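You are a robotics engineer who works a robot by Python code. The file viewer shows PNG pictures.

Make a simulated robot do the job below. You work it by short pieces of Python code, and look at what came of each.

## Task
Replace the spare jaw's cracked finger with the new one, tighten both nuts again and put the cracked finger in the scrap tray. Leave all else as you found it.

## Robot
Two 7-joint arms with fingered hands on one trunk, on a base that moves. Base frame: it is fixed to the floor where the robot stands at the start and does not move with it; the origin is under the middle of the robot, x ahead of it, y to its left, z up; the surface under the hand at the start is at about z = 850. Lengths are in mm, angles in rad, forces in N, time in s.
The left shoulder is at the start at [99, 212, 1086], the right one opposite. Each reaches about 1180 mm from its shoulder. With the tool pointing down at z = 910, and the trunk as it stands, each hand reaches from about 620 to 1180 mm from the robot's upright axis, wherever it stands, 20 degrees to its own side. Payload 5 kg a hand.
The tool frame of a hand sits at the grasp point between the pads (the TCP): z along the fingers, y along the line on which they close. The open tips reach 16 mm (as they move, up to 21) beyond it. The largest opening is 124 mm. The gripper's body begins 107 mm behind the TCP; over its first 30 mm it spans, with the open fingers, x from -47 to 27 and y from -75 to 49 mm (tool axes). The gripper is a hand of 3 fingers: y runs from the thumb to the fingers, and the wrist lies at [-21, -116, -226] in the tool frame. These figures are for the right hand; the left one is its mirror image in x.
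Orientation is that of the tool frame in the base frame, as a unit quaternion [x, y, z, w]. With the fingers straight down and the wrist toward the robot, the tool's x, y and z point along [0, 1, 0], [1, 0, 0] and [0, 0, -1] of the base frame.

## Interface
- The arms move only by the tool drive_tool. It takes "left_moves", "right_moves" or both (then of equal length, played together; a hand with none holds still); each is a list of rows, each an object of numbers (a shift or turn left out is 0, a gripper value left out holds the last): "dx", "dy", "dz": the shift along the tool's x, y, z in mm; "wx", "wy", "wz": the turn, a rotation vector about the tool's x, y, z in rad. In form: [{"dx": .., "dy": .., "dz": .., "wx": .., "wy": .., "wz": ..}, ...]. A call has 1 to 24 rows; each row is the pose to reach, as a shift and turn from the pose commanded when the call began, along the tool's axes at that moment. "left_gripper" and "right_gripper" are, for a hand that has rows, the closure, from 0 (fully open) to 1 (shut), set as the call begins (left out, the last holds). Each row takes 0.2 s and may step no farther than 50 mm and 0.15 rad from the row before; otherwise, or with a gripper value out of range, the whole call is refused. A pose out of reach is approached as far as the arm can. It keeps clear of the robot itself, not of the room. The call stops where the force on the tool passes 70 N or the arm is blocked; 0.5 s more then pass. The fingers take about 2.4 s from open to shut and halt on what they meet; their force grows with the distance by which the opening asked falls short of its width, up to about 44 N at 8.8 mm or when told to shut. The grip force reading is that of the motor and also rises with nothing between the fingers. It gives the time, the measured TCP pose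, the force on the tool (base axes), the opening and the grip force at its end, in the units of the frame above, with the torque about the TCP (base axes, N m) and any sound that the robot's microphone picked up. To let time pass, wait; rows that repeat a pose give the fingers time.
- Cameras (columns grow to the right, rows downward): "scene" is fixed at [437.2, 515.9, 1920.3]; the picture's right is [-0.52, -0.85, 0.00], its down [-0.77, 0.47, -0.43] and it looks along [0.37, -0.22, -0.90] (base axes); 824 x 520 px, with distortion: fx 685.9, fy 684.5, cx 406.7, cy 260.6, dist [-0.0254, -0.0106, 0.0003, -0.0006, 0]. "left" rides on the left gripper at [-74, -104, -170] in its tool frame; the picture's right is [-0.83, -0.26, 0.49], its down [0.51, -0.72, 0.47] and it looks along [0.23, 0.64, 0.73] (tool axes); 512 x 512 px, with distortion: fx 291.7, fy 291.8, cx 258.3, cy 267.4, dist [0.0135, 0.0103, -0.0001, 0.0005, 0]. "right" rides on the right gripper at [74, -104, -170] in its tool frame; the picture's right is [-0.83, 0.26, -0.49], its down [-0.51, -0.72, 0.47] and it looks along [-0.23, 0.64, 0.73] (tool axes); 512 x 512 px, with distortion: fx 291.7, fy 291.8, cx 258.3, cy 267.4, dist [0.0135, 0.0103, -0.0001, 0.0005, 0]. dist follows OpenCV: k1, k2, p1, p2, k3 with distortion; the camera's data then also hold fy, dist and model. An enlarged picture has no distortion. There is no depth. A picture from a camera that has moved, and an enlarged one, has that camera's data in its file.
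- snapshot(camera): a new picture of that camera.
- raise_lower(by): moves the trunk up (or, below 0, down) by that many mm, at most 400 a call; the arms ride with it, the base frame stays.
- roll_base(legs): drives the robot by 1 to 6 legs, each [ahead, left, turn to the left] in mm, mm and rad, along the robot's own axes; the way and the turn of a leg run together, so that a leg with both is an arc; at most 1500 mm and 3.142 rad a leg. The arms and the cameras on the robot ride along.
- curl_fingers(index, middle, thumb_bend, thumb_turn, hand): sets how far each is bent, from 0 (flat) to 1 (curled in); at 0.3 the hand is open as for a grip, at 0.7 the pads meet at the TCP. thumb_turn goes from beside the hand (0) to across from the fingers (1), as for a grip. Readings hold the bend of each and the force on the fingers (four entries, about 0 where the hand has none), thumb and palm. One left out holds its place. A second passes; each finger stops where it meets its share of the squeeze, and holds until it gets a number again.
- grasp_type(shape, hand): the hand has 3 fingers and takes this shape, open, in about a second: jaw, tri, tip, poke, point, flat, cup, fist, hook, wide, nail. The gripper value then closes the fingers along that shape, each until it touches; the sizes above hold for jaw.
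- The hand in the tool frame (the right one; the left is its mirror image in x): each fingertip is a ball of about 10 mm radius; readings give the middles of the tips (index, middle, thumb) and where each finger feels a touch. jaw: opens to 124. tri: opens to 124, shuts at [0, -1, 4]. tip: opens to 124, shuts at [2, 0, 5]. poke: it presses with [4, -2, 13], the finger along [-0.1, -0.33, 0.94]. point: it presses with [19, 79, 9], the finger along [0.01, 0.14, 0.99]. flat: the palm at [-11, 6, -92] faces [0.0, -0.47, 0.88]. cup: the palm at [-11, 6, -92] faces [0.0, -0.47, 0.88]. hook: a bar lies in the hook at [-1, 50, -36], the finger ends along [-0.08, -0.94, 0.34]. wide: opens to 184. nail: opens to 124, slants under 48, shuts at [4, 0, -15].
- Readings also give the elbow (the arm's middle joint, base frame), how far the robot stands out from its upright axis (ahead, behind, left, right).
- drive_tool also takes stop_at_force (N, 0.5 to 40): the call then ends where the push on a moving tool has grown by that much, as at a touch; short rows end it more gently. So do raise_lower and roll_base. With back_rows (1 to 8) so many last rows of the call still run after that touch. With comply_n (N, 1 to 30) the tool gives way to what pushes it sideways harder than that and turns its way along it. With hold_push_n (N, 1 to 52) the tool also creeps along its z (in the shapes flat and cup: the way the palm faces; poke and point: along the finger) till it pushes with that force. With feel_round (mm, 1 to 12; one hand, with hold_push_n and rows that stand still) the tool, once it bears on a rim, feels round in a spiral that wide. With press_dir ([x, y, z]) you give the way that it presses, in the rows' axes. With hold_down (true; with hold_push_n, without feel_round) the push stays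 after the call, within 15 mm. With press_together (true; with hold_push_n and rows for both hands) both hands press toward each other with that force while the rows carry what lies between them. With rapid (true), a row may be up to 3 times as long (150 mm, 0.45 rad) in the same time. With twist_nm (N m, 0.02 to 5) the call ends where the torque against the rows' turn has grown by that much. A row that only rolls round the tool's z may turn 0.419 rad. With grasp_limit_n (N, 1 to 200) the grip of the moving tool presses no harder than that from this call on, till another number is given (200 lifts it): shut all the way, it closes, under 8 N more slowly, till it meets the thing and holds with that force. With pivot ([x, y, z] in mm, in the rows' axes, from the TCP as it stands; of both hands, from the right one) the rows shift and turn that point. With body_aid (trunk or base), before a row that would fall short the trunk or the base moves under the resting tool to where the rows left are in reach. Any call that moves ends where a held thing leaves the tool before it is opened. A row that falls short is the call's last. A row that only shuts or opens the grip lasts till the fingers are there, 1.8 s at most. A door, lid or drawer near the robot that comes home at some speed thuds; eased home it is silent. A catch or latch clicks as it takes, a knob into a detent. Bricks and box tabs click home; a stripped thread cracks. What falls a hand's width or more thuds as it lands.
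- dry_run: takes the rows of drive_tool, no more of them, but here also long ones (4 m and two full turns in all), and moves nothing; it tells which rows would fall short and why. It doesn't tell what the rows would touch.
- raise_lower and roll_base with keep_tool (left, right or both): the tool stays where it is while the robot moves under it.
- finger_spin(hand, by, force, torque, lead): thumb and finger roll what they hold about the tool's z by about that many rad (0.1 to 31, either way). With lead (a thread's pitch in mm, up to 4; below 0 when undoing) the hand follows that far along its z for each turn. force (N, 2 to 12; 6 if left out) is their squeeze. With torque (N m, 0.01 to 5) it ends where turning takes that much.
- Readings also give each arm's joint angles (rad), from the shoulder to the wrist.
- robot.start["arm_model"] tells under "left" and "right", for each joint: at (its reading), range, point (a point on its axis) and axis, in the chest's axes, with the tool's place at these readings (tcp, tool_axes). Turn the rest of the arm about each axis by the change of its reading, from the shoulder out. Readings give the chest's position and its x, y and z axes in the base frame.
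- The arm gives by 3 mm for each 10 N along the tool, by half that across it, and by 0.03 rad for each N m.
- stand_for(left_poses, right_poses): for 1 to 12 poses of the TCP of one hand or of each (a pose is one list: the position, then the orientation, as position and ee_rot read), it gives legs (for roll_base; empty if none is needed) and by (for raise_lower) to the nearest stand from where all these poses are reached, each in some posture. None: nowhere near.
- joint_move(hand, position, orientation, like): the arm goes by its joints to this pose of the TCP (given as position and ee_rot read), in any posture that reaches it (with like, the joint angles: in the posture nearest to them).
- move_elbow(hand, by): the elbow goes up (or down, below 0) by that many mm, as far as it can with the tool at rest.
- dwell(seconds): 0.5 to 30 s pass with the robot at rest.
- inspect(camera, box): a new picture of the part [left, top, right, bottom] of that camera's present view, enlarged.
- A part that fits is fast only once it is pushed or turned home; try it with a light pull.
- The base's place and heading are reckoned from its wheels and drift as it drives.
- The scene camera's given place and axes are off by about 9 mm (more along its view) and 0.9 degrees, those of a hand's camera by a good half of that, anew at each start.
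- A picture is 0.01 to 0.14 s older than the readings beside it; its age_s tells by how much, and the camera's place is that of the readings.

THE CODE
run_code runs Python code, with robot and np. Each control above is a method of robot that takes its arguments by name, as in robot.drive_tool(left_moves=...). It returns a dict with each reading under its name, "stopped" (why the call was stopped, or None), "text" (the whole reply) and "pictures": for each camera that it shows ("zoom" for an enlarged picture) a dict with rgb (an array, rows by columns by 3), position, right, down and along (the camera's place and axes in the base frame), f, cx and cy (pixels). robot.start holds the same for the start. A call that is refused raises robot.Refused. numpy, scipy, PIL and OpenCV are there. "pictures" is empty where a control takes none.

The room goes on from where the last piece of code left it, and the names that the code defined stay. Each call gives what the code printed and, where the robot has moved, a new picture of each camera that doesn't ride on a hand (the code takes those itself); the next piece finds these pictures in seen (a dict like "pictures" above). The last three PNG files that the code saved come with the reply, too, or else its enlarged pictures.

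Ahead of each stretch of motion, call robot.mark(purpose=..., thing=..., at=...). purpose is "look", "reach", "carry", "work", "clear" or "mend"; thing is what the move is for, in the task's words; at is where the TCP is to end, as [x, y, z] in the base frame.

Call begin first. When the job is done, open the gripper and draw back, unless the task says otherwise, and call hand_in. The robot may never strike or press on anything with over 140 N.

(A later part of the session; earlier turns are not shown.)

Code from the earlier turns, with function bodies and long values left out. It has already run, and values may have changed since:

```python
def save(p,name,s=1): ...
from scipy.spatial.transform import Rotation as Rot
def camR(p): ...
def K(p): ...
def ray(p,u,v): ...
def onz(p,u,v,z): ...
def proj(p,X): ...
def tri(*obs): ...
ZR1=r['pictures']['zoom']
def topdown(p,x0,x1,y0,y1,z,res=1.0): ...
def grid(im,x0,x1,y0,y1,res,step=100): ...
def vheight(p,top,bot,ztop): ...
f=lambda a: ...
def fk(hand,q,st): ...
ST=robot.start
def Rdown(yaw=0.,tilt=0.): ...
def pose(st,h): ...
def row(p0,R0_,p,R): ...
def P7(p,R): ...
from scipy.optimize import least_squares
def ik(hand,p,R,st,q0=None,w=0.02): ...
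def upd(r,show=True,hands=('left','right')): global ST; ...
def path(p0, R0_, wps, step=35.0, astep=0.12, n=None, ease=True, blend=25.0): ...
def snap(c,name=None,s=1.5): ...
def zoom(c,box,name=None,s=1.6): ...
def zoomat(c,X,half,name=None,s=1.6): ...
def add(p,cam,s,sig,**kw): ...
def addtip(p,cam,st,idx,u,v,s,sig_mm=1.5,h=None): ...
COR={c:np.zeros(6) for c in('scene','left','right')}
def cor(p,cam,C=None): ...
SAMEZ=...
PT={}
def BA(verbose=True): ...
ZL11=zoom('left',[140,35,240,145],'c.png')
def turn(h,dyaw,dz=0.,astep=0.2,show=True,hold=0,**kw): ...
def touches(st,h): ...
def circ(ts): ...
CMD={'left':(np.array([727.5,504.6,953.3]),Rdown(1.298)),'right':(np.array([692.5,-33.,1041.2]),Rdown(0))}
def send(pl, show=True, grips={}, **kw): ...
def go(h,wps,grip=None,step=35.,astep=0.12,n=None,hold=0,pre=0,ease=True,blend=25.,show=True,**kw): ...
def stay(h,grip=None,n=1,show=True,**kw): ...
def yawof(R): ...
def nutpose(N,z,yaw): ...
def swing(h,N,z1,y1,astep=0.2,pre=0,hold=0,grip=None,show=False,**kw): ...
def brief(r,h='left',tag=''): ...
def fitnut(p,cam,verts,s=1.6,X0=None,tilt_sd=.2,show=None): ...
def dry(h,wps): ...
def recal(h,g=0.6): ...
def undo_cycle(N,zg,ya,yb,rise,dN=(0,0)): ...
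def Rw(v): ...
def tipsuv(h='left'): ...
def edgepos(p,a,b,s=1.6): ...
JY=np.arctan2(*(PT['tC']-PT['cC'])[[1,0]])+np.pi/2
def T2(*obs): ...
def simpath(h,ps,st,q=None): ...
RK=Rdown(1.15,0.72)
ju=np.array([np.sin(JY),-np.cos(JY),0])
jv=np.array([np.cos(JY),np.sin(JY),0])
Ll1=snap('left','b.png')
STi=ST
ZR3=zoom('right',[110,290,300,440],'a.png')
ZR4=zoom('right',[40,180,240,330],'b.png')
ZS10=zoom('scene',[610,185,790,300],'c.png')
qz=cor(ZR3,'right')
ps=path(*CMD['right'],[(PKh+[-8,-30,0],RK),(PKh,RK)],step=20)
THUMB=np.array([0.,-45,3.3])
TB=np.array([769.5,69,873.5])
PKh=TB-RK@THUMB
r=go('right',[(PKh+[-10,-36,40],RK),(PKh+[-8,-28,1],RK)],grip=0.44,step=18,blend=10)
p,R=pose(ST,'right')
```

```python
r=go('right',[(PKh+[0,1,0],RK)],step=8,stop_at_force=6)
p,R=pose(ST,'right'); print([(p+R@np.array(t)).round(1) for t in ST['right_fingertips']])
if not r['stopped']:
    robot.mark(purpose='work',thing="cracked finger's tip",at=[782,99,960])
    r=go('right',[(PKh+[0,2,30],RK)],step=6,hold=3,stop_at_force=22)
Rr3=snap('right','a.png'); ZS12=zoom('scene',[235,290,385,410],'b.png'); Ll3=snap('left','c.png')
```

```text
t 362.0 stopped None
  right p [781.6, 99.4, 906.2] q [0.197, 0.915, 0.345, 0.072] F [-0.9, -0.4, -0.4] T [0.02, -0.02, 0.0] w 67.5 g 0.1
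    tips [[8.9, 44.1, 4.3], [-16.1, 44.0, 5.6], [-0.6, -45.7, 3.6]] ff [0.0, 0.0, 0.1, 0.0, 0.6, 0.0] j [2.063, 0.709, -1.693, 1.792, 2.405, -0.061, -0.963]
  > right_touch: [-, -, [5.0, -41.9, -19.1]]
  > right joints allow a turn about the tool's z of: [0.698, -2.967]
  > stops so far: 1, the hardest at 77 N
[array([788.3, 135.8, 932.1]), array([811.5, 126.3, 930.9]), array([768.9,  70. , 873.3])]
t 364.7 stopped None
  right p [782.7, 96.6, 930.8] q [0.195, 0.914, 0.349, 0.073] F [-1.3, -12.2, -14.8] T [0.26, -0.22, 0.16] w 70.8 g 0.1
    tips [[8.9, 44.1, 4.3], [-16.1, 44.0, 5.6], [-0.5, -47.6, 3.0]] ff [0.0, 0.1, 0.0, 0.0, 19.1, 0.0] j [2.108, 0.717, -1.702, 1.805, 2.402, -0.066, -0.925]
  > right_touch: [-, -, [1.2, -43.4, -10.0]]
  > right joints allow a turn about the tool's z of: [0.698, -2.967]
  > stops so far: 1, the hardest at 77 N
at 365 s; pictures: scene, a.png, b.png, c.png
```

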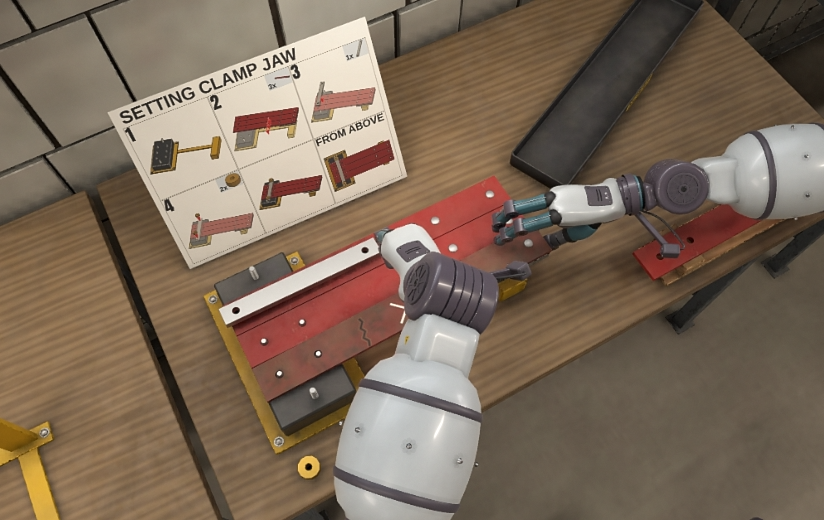

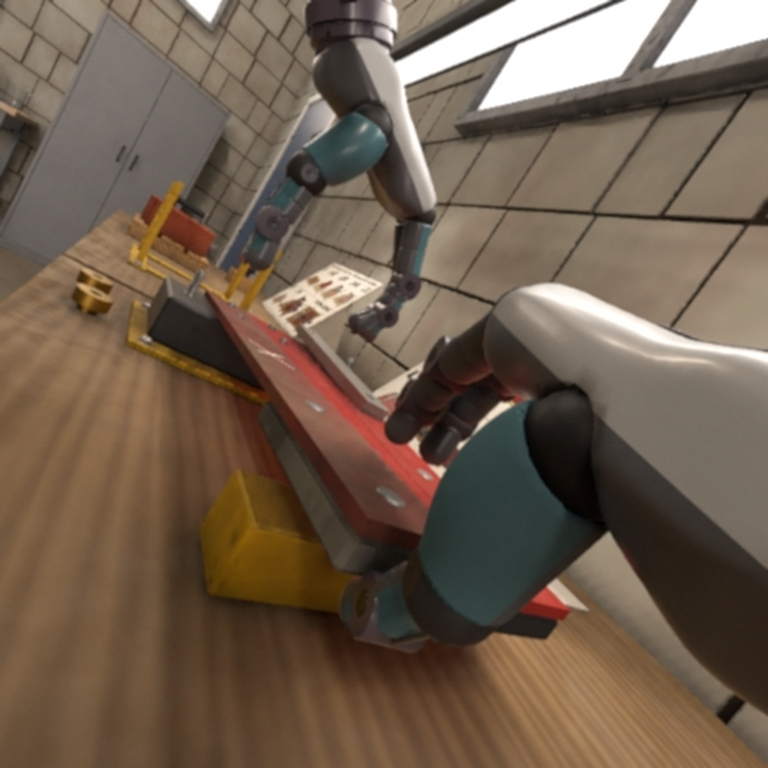

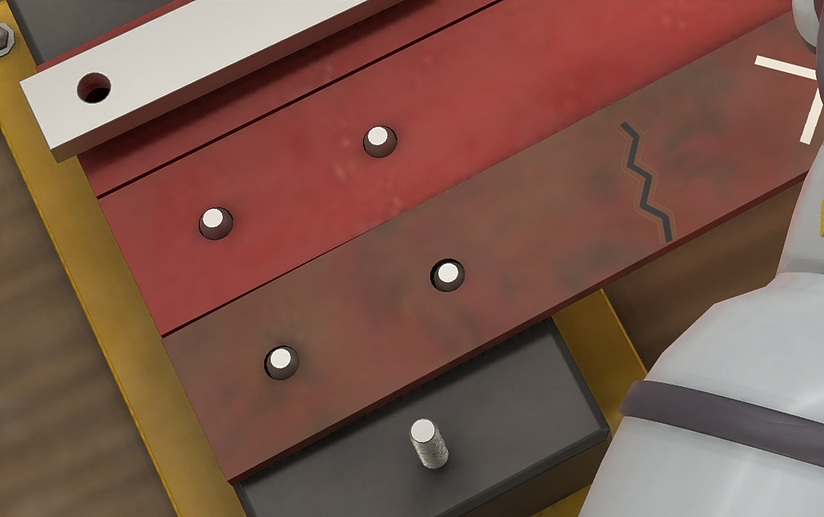

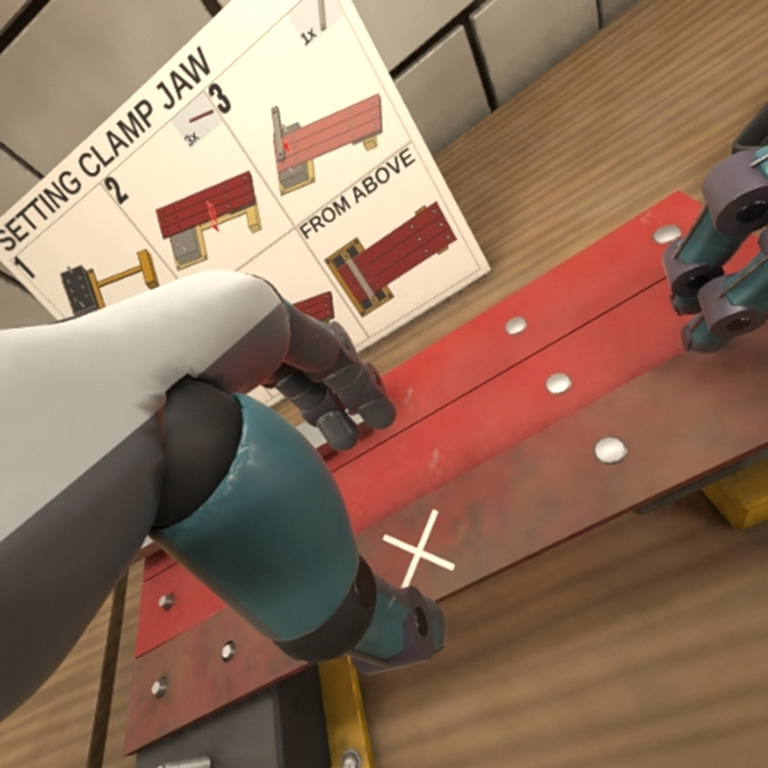

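```python
ROOT=(PT['cC']+PT['cBC'])/2
GC=ROOT+312*ju; TH=0.085
def plateR(th): return Rw(-th*np.cross([0,0,1],ju))   # tip end up by th
print(plateR(TH)@ju)
RLG=plateR(TH)@Rdown(JY)
pr,Rr=CMD['right']
psR=path(pr,Rr,[(pr+[0,2.5,26],plateR(0.05)@Rr)],n=9)
psL=path(*CMD['left'],[([GC[0],GC[1],985],RLG)],n=9)
robot.mark(purpose='work',thing="cracked finger's tip",at=[782,101,958])
r=send({'left':psL+psL[-1:]*2,'right':psR+psR[-1:]*2},grips={'left':0.36})
Rr4=snap('right','a.png'); Ll4=snap('left','b.png'); ZS13=zoom('scene',[440,190,600,310],'c.png')
```

```text
[-0.04 -1.    0.08]
t 368.1 stopped None
  left p [774.3, 256.6, 987.5] q [0.718, 0.695, -0.03, 0.029] F [-0.8, -0.3, 0.2] T [-0.03, 0.01, -0.01] w 80.2 g 0.0
    tips [[-10.7, 49.3, 5.1], [11.6, 48.7, 4.9], [0.6, -50.1, 3.9]] ff [0.0, 0.0, 0.1, 0.0, 0.0, 0.0] j [2.157, 1.066, -1.358, 1.939, 1.197, -1.274, 0.902]
  right p [783.4, 96.3, 957.7] q [0.191, 0.923, 0.324, 0.078] F [-0.2, -16.5, -11.2] T [0.12, -0.22, 0.23] w 69.9 g 0.1
    tips [[8.9, 44.1, 4.3], [-16.1, 44.0, 5.6], [-0.5, -45.4, 3.7]] ff [0.1, 0.1, 0.1, 0.1, 19.1, 0.0] j [2.276, 0.695, -1.834, 1.815, 2.417, -0.054, -0.848]
  > right_touch: [-, -, [1.4, -42.0, -11.0]]
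  > left joints allow a turn about the tool's z of: [3.491, -2.618]
  > right joints allow a turn about the tool's z of: [0.698, -2.967]
  > stops so far: 1, the hardest at 77 N
at 368 s; pictures: scene, a.png, b.png, c.png
```

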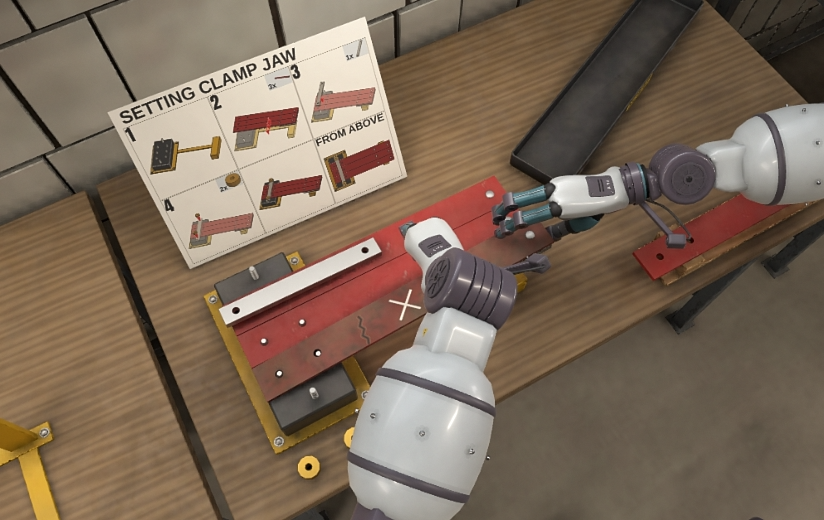

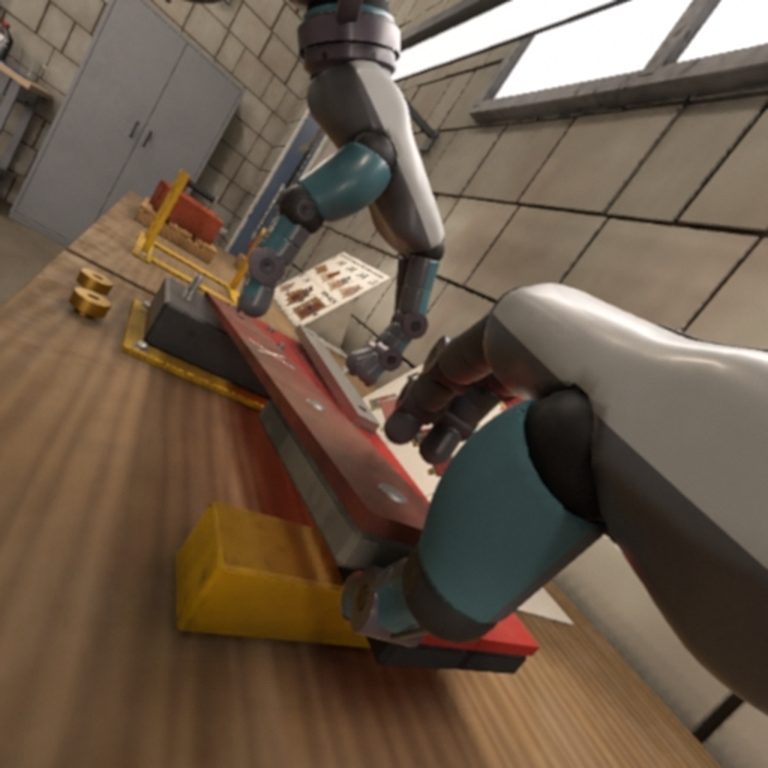

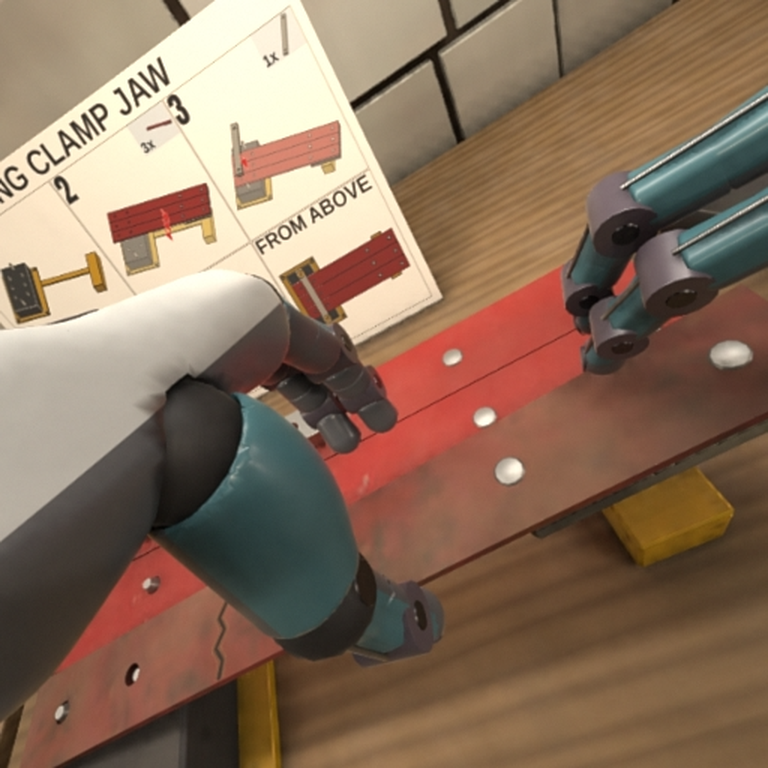

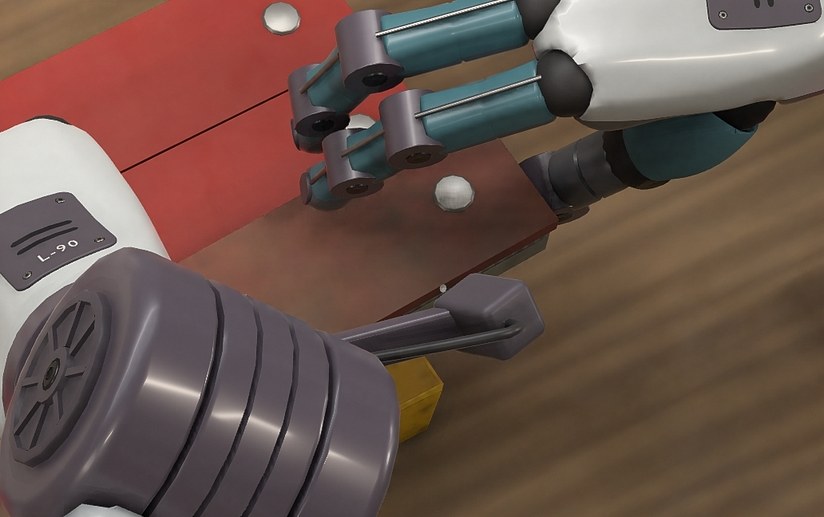

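```python
a=T2((Ll4,'left',1.5,731,355),(ZS13,'scene',1,454,193),(Rr4,'right',1.5,392,494)); b=T2((Ll4,'left',1.5,510,471),(Rr4,'right',1.5,314,404)); print(a,b)
sl=(a[0][2]-917.6)/((a[0]-ROOT)@ju-4); print('slope',sl,'lateral',(a[0]-ROOT)@jv,(b[0]-ROOT)@jv)
GC=ROOT+308*ju; ztop=917.6+sl*304; print(GC,'top',ztop,'under',ztop-7.3)
print(ST['left_elbow'],ST['right_elbow'])
```

```text
(array([771.16,  90.31, 962.56]), [0.7, 0.4, 0.4]) (array([773.99, 198.47, 952.73]), [1.1, 1.1])
slope 0.09501258603143774 lateral 3.4043706827502445 2.2853386394502815
[773.93 259.48 917.62] top 946.4838261535571 under 939.1838261535571
[355.5, 610.5, 1121.4] [480.2, -492.4, 1153.6]
at 368 s; pictures: none, as the robot has not moved
```

```python
RLG=plateR(0.095)@Rdown(JY+0.005); PG=np.array([GC[0]+2.0,GC[1],937.5])
robot.mark(purpose='reach',thing='cracked finger',at=[float(x) for x in PG])
recal('left',0.5)
r=go('left',[(PG,RLG)],step=12,stop_at_force=6)
ZL31=zoomat('left',PG,80,'a.png'); Rr5=zoom('right',[110,170,330,330],'b.png')
```

```text
t 370.6 stopped None
  left p [776.6, 260.7, 937.6] q [0.718, 0.695, -0.033, 0.032] F [0.7, 0.3, -0.1] T [-0.03, 0.0, 0.02] w 80.2 g 0.0
    tips [[-10.7, 49.3, 5.1], [11.6, 48.7, 4.9], [0.6, -50.1, 3.9]] ff [0.0, 0.0, 0.0, 0.0, 0.0, 0.1] j [2.079, 1.08, -1.37, 1.946, 1.138, -1.204, 0.916]
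  > right_touch: [-, -, [1.7, -42.8, -10.1]]
  > left joints allow a turn about the tool's z of: [3.491, -2.269]
  > stops so far: 1, the hardest at 77 N
at 371 s; pictures: scene, a.png, b.png
```

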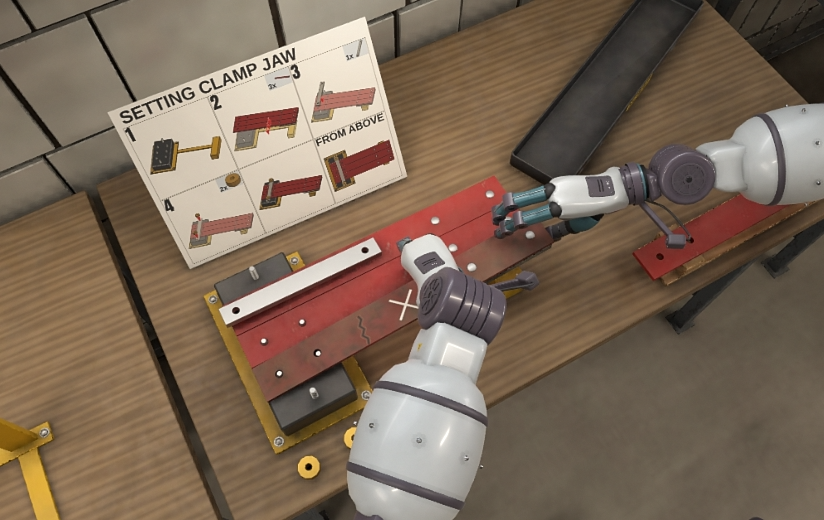

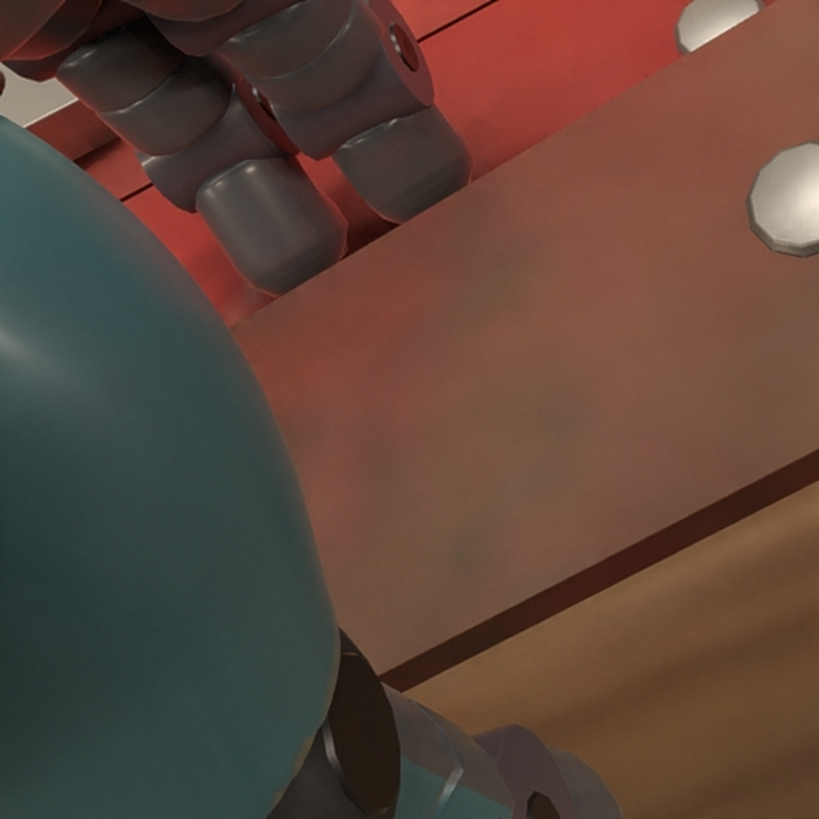

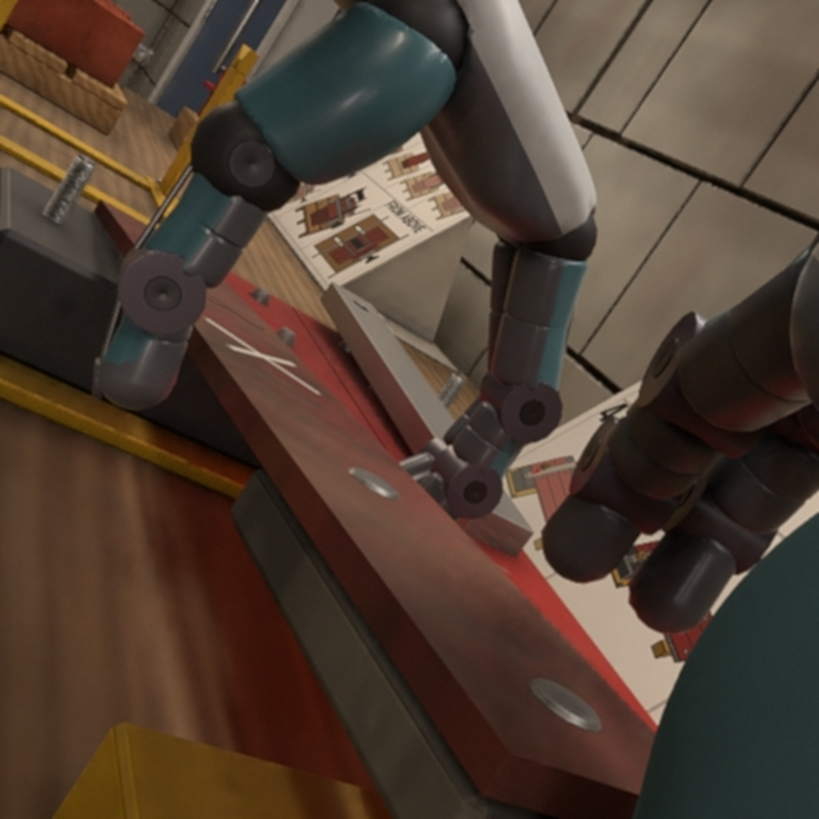

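```python
r=stay('left',grip=1.0,n=4,grasp_limit_n=34)
print(r['right_ft_force'])
ZL32=zoomat('left',PG,80,'a.png')
robot.mark(purpose='carry',thing='cracked finger',at=[975,-280,900])
pl,Rl=CMD['left']; pr,Rr=CMD['right']
psL=path(pl,Rl,[(pl+[0,0,9],Rl)],n=4); psR=path(pr,Rr,[(pr+[0,-5,-3],Rr)],n=4)
r=send({'left':psL+psL[-1:]*2,'right':psR+psR[-1:]*2})
Rr6=zoom('right',[110,170,330,450],'b.png')
```

```text
t 373.3 stopped None
  left p [774.6, 260.0, 931.3] q [0.717, 0.696, -0.033, 0.032] F [-3.3, -2.7, -4.8] T [0.02, -0.06, 0.13] w 36.4 g 33.9
    tips [[-12.4, 26.9, 4.7], [12.5, 20.2, 1.6], [-0.7, -27.6, 2.7]] ff [21.4, 9.2, 0.0, 0.0, 31.9, 0.1] j [2.072, 1.082, -1.374, 1.951, 1.127, -1.203, 0.927]
  > left_touch: [[-12.9, 32.7, -12.1], [12.6, 32.3, -11.7], [-1.0, -26.2, -12.1]]
  > right_touch: [-, -, [1.9, -40.2, -16.6]]
  > left joints allow a turn about the tool's z of: [3.491, -2.269]
  > stops so far: 1, the hardest at 77 N
[1.4, -9.2, -6.1]
t 375.8 stopped None
  left p [776.6, 262.2, 940.0] q [0.716, 0.696, -0.035, 0.031] F [0.4, 0.7, -18.3] T [0.1, 0.09, 0.0] w 35.9 g 34.2
    tips [[-11.9, 29.0, 4.0], [13.4, 20.2, 2.7], [-0.1, -26.9, 1.8]] ff [21.1, 11.3, 0.0, 0.0, 31.4, 0.0] j [2.08, 1.075, -1.365, 1.944, 1.141, -1.216, 0.918]
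  right p [781.3, 98.2, 958.7] q [0.196, 0.923, 0.321, 0.078] F [-0.3, 0.7, -0.9] T [0.07, -0.02, -0.04] w 68.8 g 0.0
    tips [[8.9, 44.1, 4.3], [-16.1, 44.0, 5.6], [-0.4, -46.2, 2.4]] ff [0.1, 0.0, 0.1, 0.0, 1.0, 0.1] j [2.292, 0.696, -1.85, 1.824, 2.419, -0.045, -0.836]
  > left_touch: [[-13.5, 31.3, -11.8], [12.0, 32.1, -13.2], [-0.1, -24.8, -12.0]]
  > right_touch: [-, -, [2.7, -40.6, -11.0]]
  > left joints allow a turn about the tool's z of: [3.491, -2.269]
  > right joints allow a turn about the tool's z of: [0.698, -2.967]
  > stops so far: 1, the hardest at 77 N
at 376 s; pictures: scene, a.png, b.png
```

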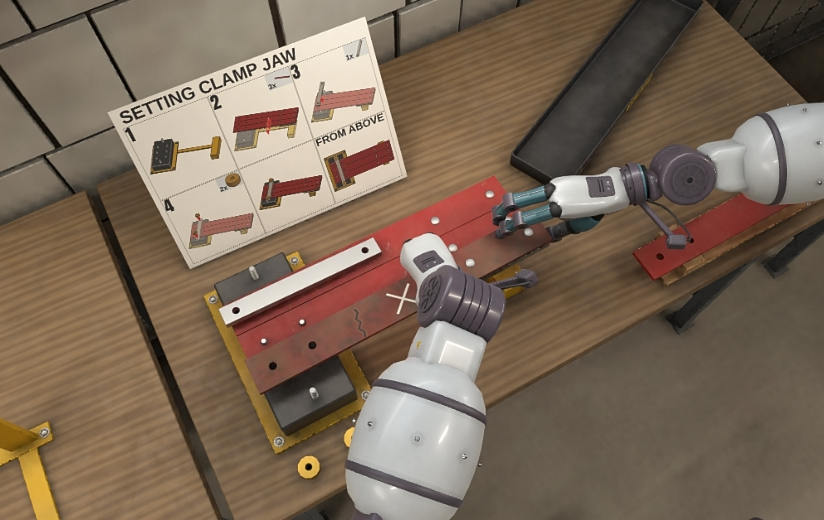

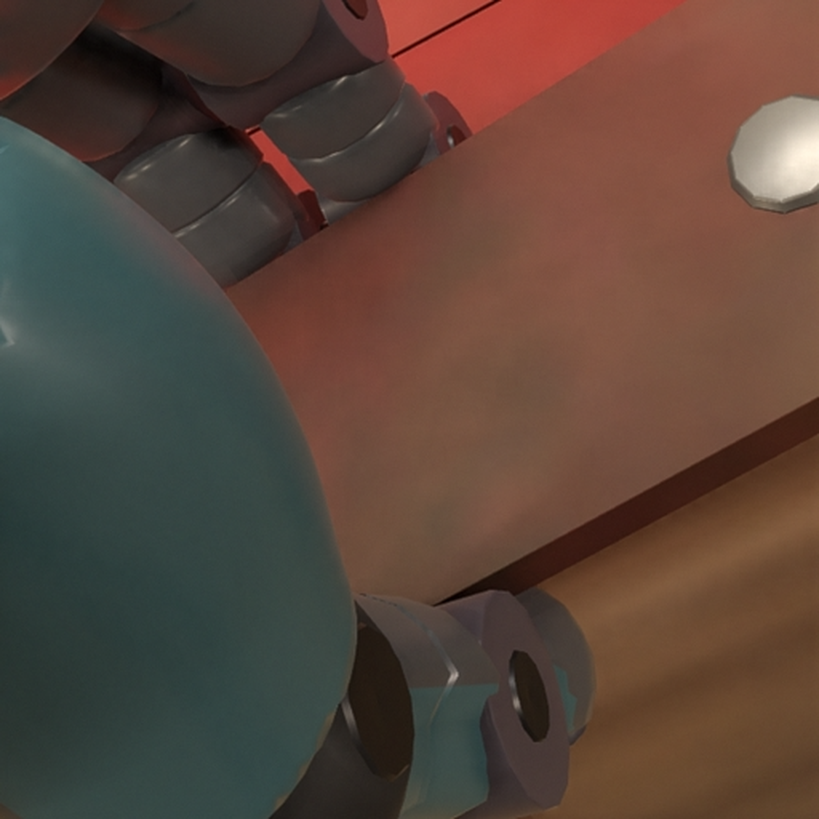

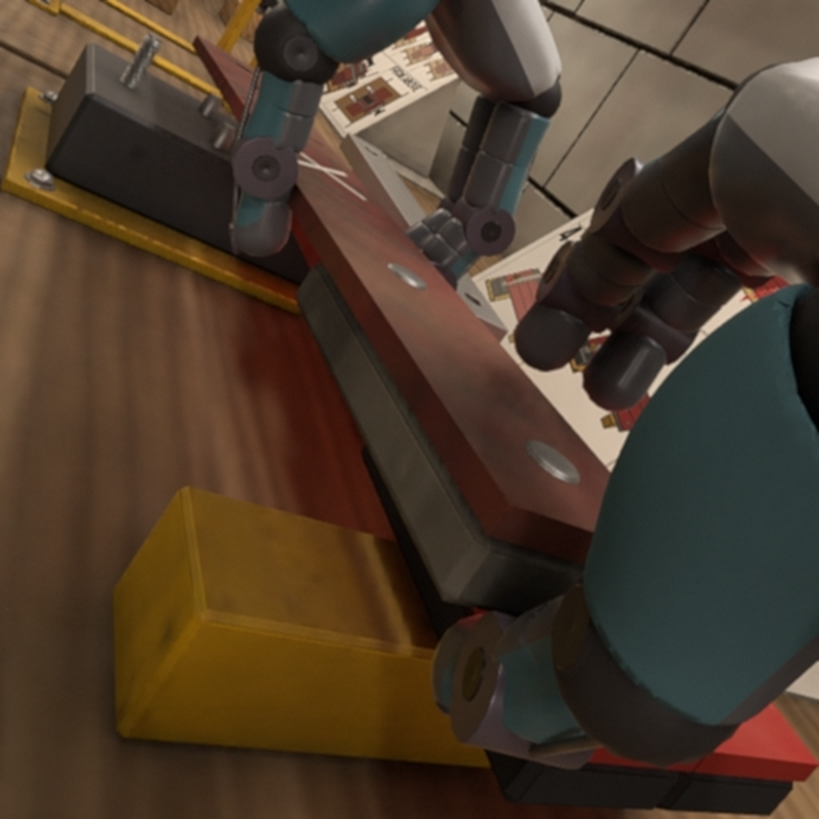

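```python
ZS14=zoom('scene',[235,300,385,410],'a.png'); Ll5=snap('left','b.png'); ZL33=zoom('left',[0,380,180,512],'c.png'); STj=ST
```

```text
at 376 s; pictures: a.png, b.png, c.png
```

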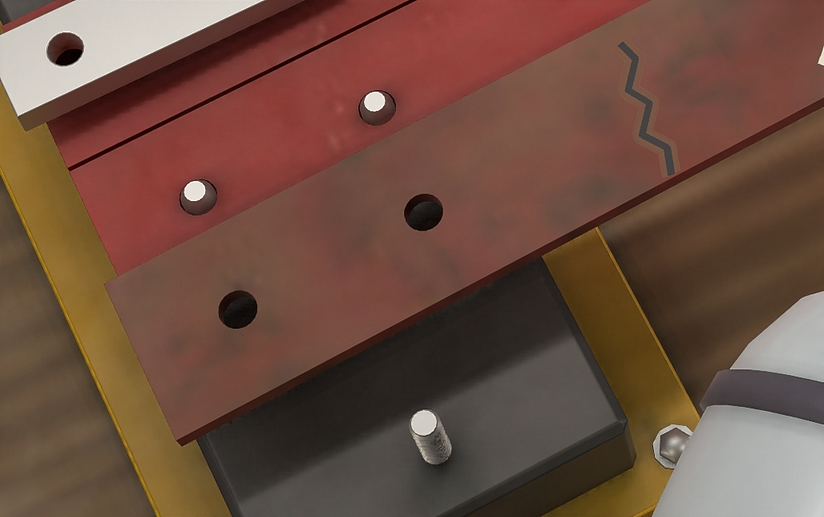

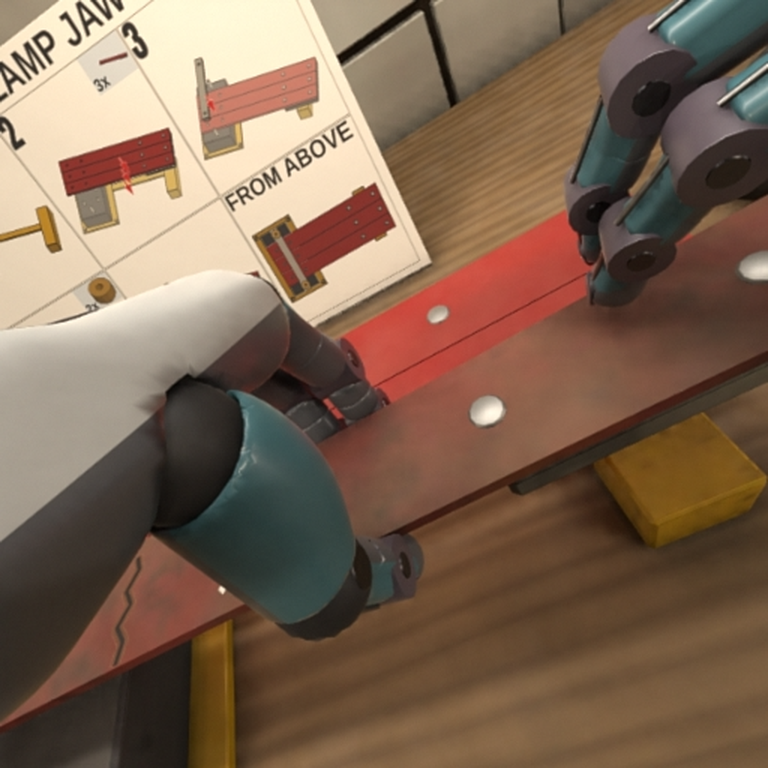

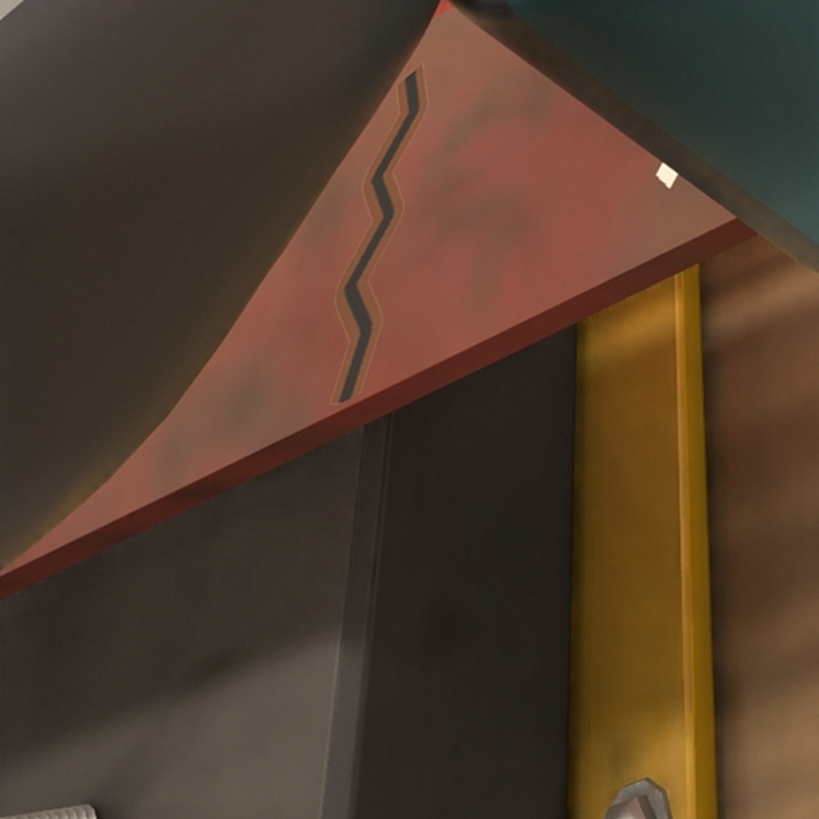

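```python
# finger model: origin at root end centre, top face; X along to tip, Y = Z x X (towards far side), Z up
def toF(P): d=P-ROOT; return np.array([d@ju,d@jv,0.])
FM={'h1':toF(PT['pC1']),'h2':toF(PT['pC2']),'r1':toF(PT['rC1']),'r2':toF(PT['rC2']),'cross':toF(PT['cross']),'crk0':toF(PT['crk0']),'crk1':toF(PT['crk1']),'rn':toF(PT['cC']),'rf':toF(PT['cBC']),'tn':toF(PT['tC'])}
print(FM)
for k in('h1','h2','r1','r2'): FM[k][1]=0
FM['rn']=np.array([0,-28.95,0.]);FM['rf']=np.array([0,28.95,0.]);FM['tn']=np.array([FM['tn'][0],-28.95,0]);FM['tf']=FM['tn']*[1,-1,1]
RJ=np.array([ju,jv,[0,0,1.]]).T
def fitF(obs,p0=None,R0_=None,roll_sd=.1,extra=None):
    p0=ROOT if p0 is None else p0; R0_=RJ if R0_ is None else R0_
    ob=[(cor(p,c),s,d) for p,c,s,d in obs]
    def res(x):
        R=R0_@Rw(x[3:]); out=[]
        for q,s,d in ob:
            X=np.array([p0+x[:3]+R@FM[k] for k in d]); uv=proj(q,X); V=(np.array(list(d.values()),float)+.5)/s-.5
            dist=np.linalg.norm(X-q['position'],axis=1); out.append(((uv-V)*dist[:,None]/q['f']).ravel())
        if extra: out.append(extra(p0+x[:3],R))
        return np.r_[np.concatenate(out),x[3]/roll_sd*.3]
    s_=least_squares(res,np.zeros(6)); return p0+s_.x[:3],R0_@Rw(s_.x[3:]),s_.fun
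def report(p,R):
    print('rot (roll,pitch,yaw)',Rot.from_matrix(RJ.T@R).as_rotvec().round(4))
    for k in('h1','h2','tn'):
        X=p+R@FM[k]; X0=ROOT+RJ@FM[k]; print(k,X,'offset along,lat,z',RJ.T@(X-X0))
pF,RF,e=fitF([(ZS14,'scene',1,dict(h1=(238,309),h2=(423.5,212),rn=(177,440),rf=(105,285),crk0=(622,44),crk1=(671,175))),(ZL33,'left',1.6,dict(crk0=(412,73),crk1=(345,402))),(Ll5,'left',1.5,dict(r1=(487,411))),(Rr6,'right',1.6,dict(r1=(407,277),r2=(553,462),tn=(510,502),rn=(197,37)))])
print(e.round(1)); report(pF,RF)
p,R=pose(ST,'left'); print('TCP in finger',RF.T@(p-pF),'rel rot',Rot.from_matrix(RF.T@R@Rdown(JY).T@RJ).as_rotvec())
```

```text
{'h1': array([33.58, -0.34,  0.  ]), 'h2': array([98.41, -0.41,  0.  ]), 'r1': array([371.84,   0.61,   0.  ]), 'r2': array([479.68,   1.03,   0.  ]), 'cross': array([251.73,  -1.37,   0.  ]), 'crk0': array([178.94,  19.89,   0.  ]), 'crk1': array([173.36, -27.49,   0.  ]), 'rn': array([  0.04, -29.02,   0.  ]), 'rf': array([-0.04, 29.02,  0.  ]), 'tn': array([506.76, -28.26,   0.  ])}
[-0.  -0.  -0.2 -0.   0.1 -0.  -0.2 -1.  -0.9 -0.1 -0.1 -0.6  0.6  0.5  1.7 -1.4 -0.3  0.4 -0.2 -0.4 -0.5 -0.7 -0.1 -0.6 -1.4 -2.  -0. ]
rot (roll,pitch,yaw) [-0.   -0.04  0.  ]
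h1 [790.59 536.99 947.12] offset along,lat,z [-3.52  6.53 29.49]
h2 [788.3  472.26 949.9 ] offset along,lat,z [-3.58  6.6  32.28]
tn [744.93  65.57 967.51] offset along,lat,z [-3.93  7.04 49.88]
TCP in finger [308.13  -4.23 -18.95] rel rot [-0.   -0.05  0.01]
at 376 s; pictures: none, as the robot has not moved
```

```python
robot.mark(purpose='mend',thing='cracked finger',at=[770,245,932])
sh=-6.6*jv+3.5*ju
pl,Rl=CMD['left']; pr,Rr=CMD['right']
psL=path(pl,Rl,[(pl+sh+[0,0,-5.0],Rl)],n=4); psR=path(pr,Rr,[(pr+sh+[0,0,0.5],Rr)],n=4)
r=send({'left':psL+psL[-1:]*2,'right':psR+psR[-1:]*2})
ZS15=zoom('scene',[235,300,385,410],'a.png'); ZL34=zoom('left',[0,380,180,512],'b.png'); Rr7=zoom('right',[110,170,330,450],'c.png')
```

```text
t 377.9 stopped None
  left p [770.4, 257.2, 941.1] q [0.716, 0.696, -0.035, 0.031] F [0.0, 2.4, -18.0] T [0.06, 0.09, 0.06] w 35.9 g 34.2
    tips [[-11.5, 29.3, 3.8], [13.4, 20.2, 2.7], [-0.2, -26.7, 2.1]] ff [22.0, 10.9, 0.0, 0.0, 31.4, 0.0] j [2.093, 1.082, -1.379, 1.965, 1.14, -1.218, 0.937]
  right p [775.5, 94.1, 958.1] q [0.196, 0.923, 0.321, 0.078] F [0.4, -2.2, -0.2] T [-0.03, -0.01, 0.03] w 69.7 g 0.1
    tips [[8.9, 44.1, 4.3], [-16.1, 44.0, 5.6], [-0.2, -45.9, 4.1]] ff [0.0, 0.0, 0.1, 0.0, 2.5, 0.0] j [2.3, 0.71, -1.862, 1.845, 2.417, -0.037, -0.831]
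  > left_touch: [[-13.0, 31.6, -11.4], [12.3, 31.6, -13.2], [0.2, -24.3, -12.9]]
  > right_touch: [-, -, [1.7, -40.4, -9.7]]
  > left joints allow a turn about the tool's z of: [3.665, -2.269]
  > right joints allow a turn about the tool's z of: [0.698, -2.967]
  > stops so far: 1, the hardest at 77 N
at 378 s; pictures: scene, a.png, b.png, c.png
```

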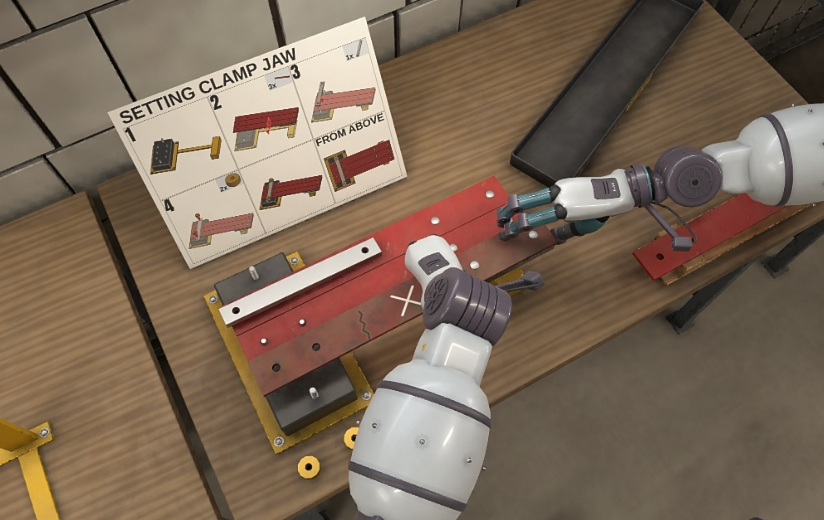

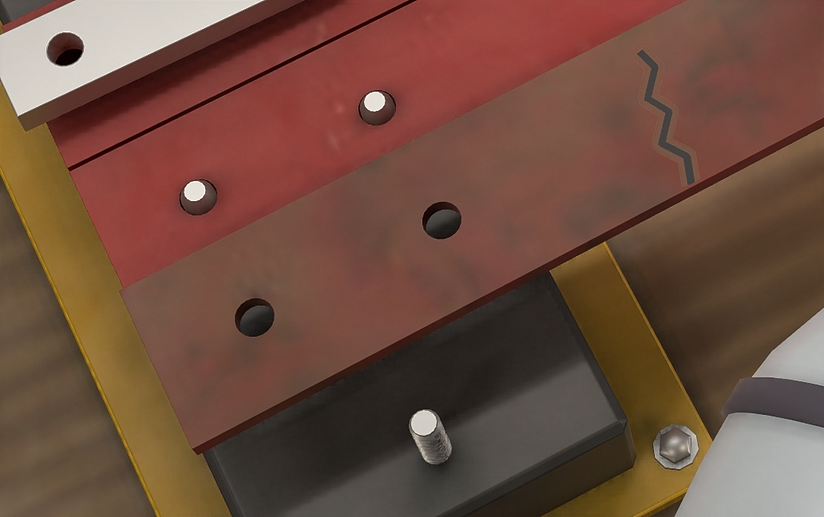

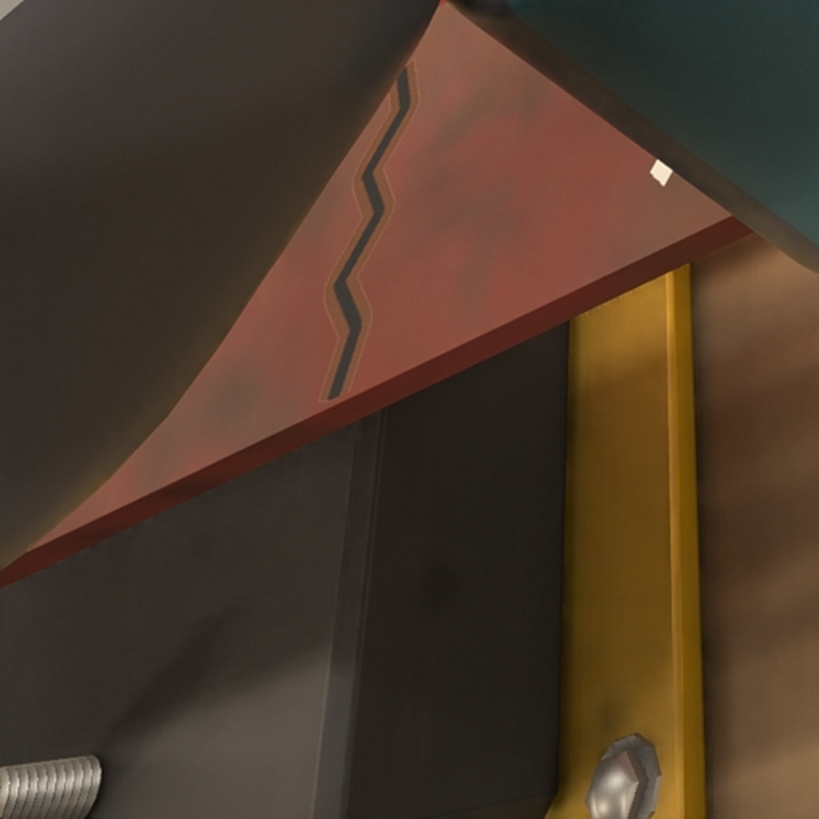

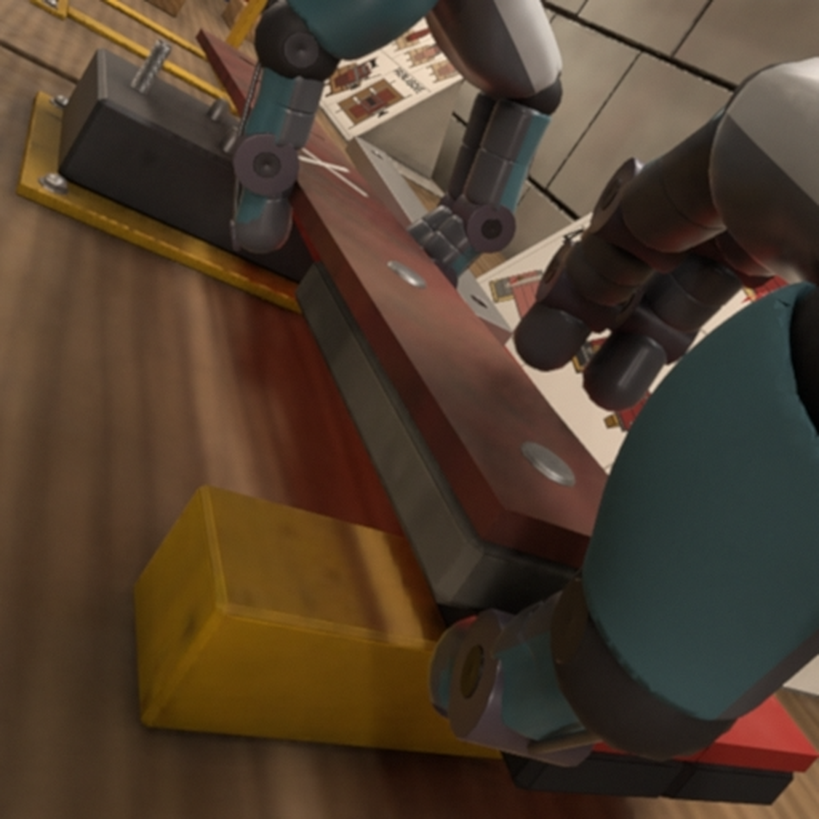

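```python
r=upd(robot.dwell(seconds=1.5))
ZS16=zoom('scene',[235,300,385,410],'a.png'); Rr8=zoom('right',[110,170,330,450],'b.png')
```

```text
t 379.4 stopped None
  left p [770.2, 257.1, 941.0] q [0.715, 0.697, -0.035, 0.032] F [0.9, 2.6, -18.6] T [0.06, 0.08, 0.07] w 35.9 g 34.3
    tips [[-11.5, 29.3, 3.8], [13.4, 20.2, 2.7], [-0.2, -26.7, 2.1]] ff [21.8, 11.0, 0.0, 0.2, 31.4, 0.1] j [2.093, 1.082, -1.379, 1.965, 1.14, -1.218, 0.939]
  right p [775.4, 94.2, 958.2] q [0.194, 0.924, 0.321, 0.077] F [-0.6, -3.6, -1.6] T [-0.01, -0.01, 0.04] w 69.3 g 0.1
    tips [[8.9, 44.1, 4.3], [-16.1, 44.0, 5.6], [-0.2, -45.9, 4.1]] ff [0.2, 0.0, 0.0, 0.0, 2.9, 0.0] j [2.302, 0.71, -1.862, 1.845, 2.417, -0.038, -0.831]
  > left_touch: [[-13.5, 32.1, -11.7], [11.4, 31.7, -12.7], [0.5, -25.3, -12.8]]
  > right_touch: [-, -, [2.0, -40.5, -9.8]]
  > stops so far: 1, the hardest at 77 N
at 379 s; pictures: scene, a.png, b.png
```

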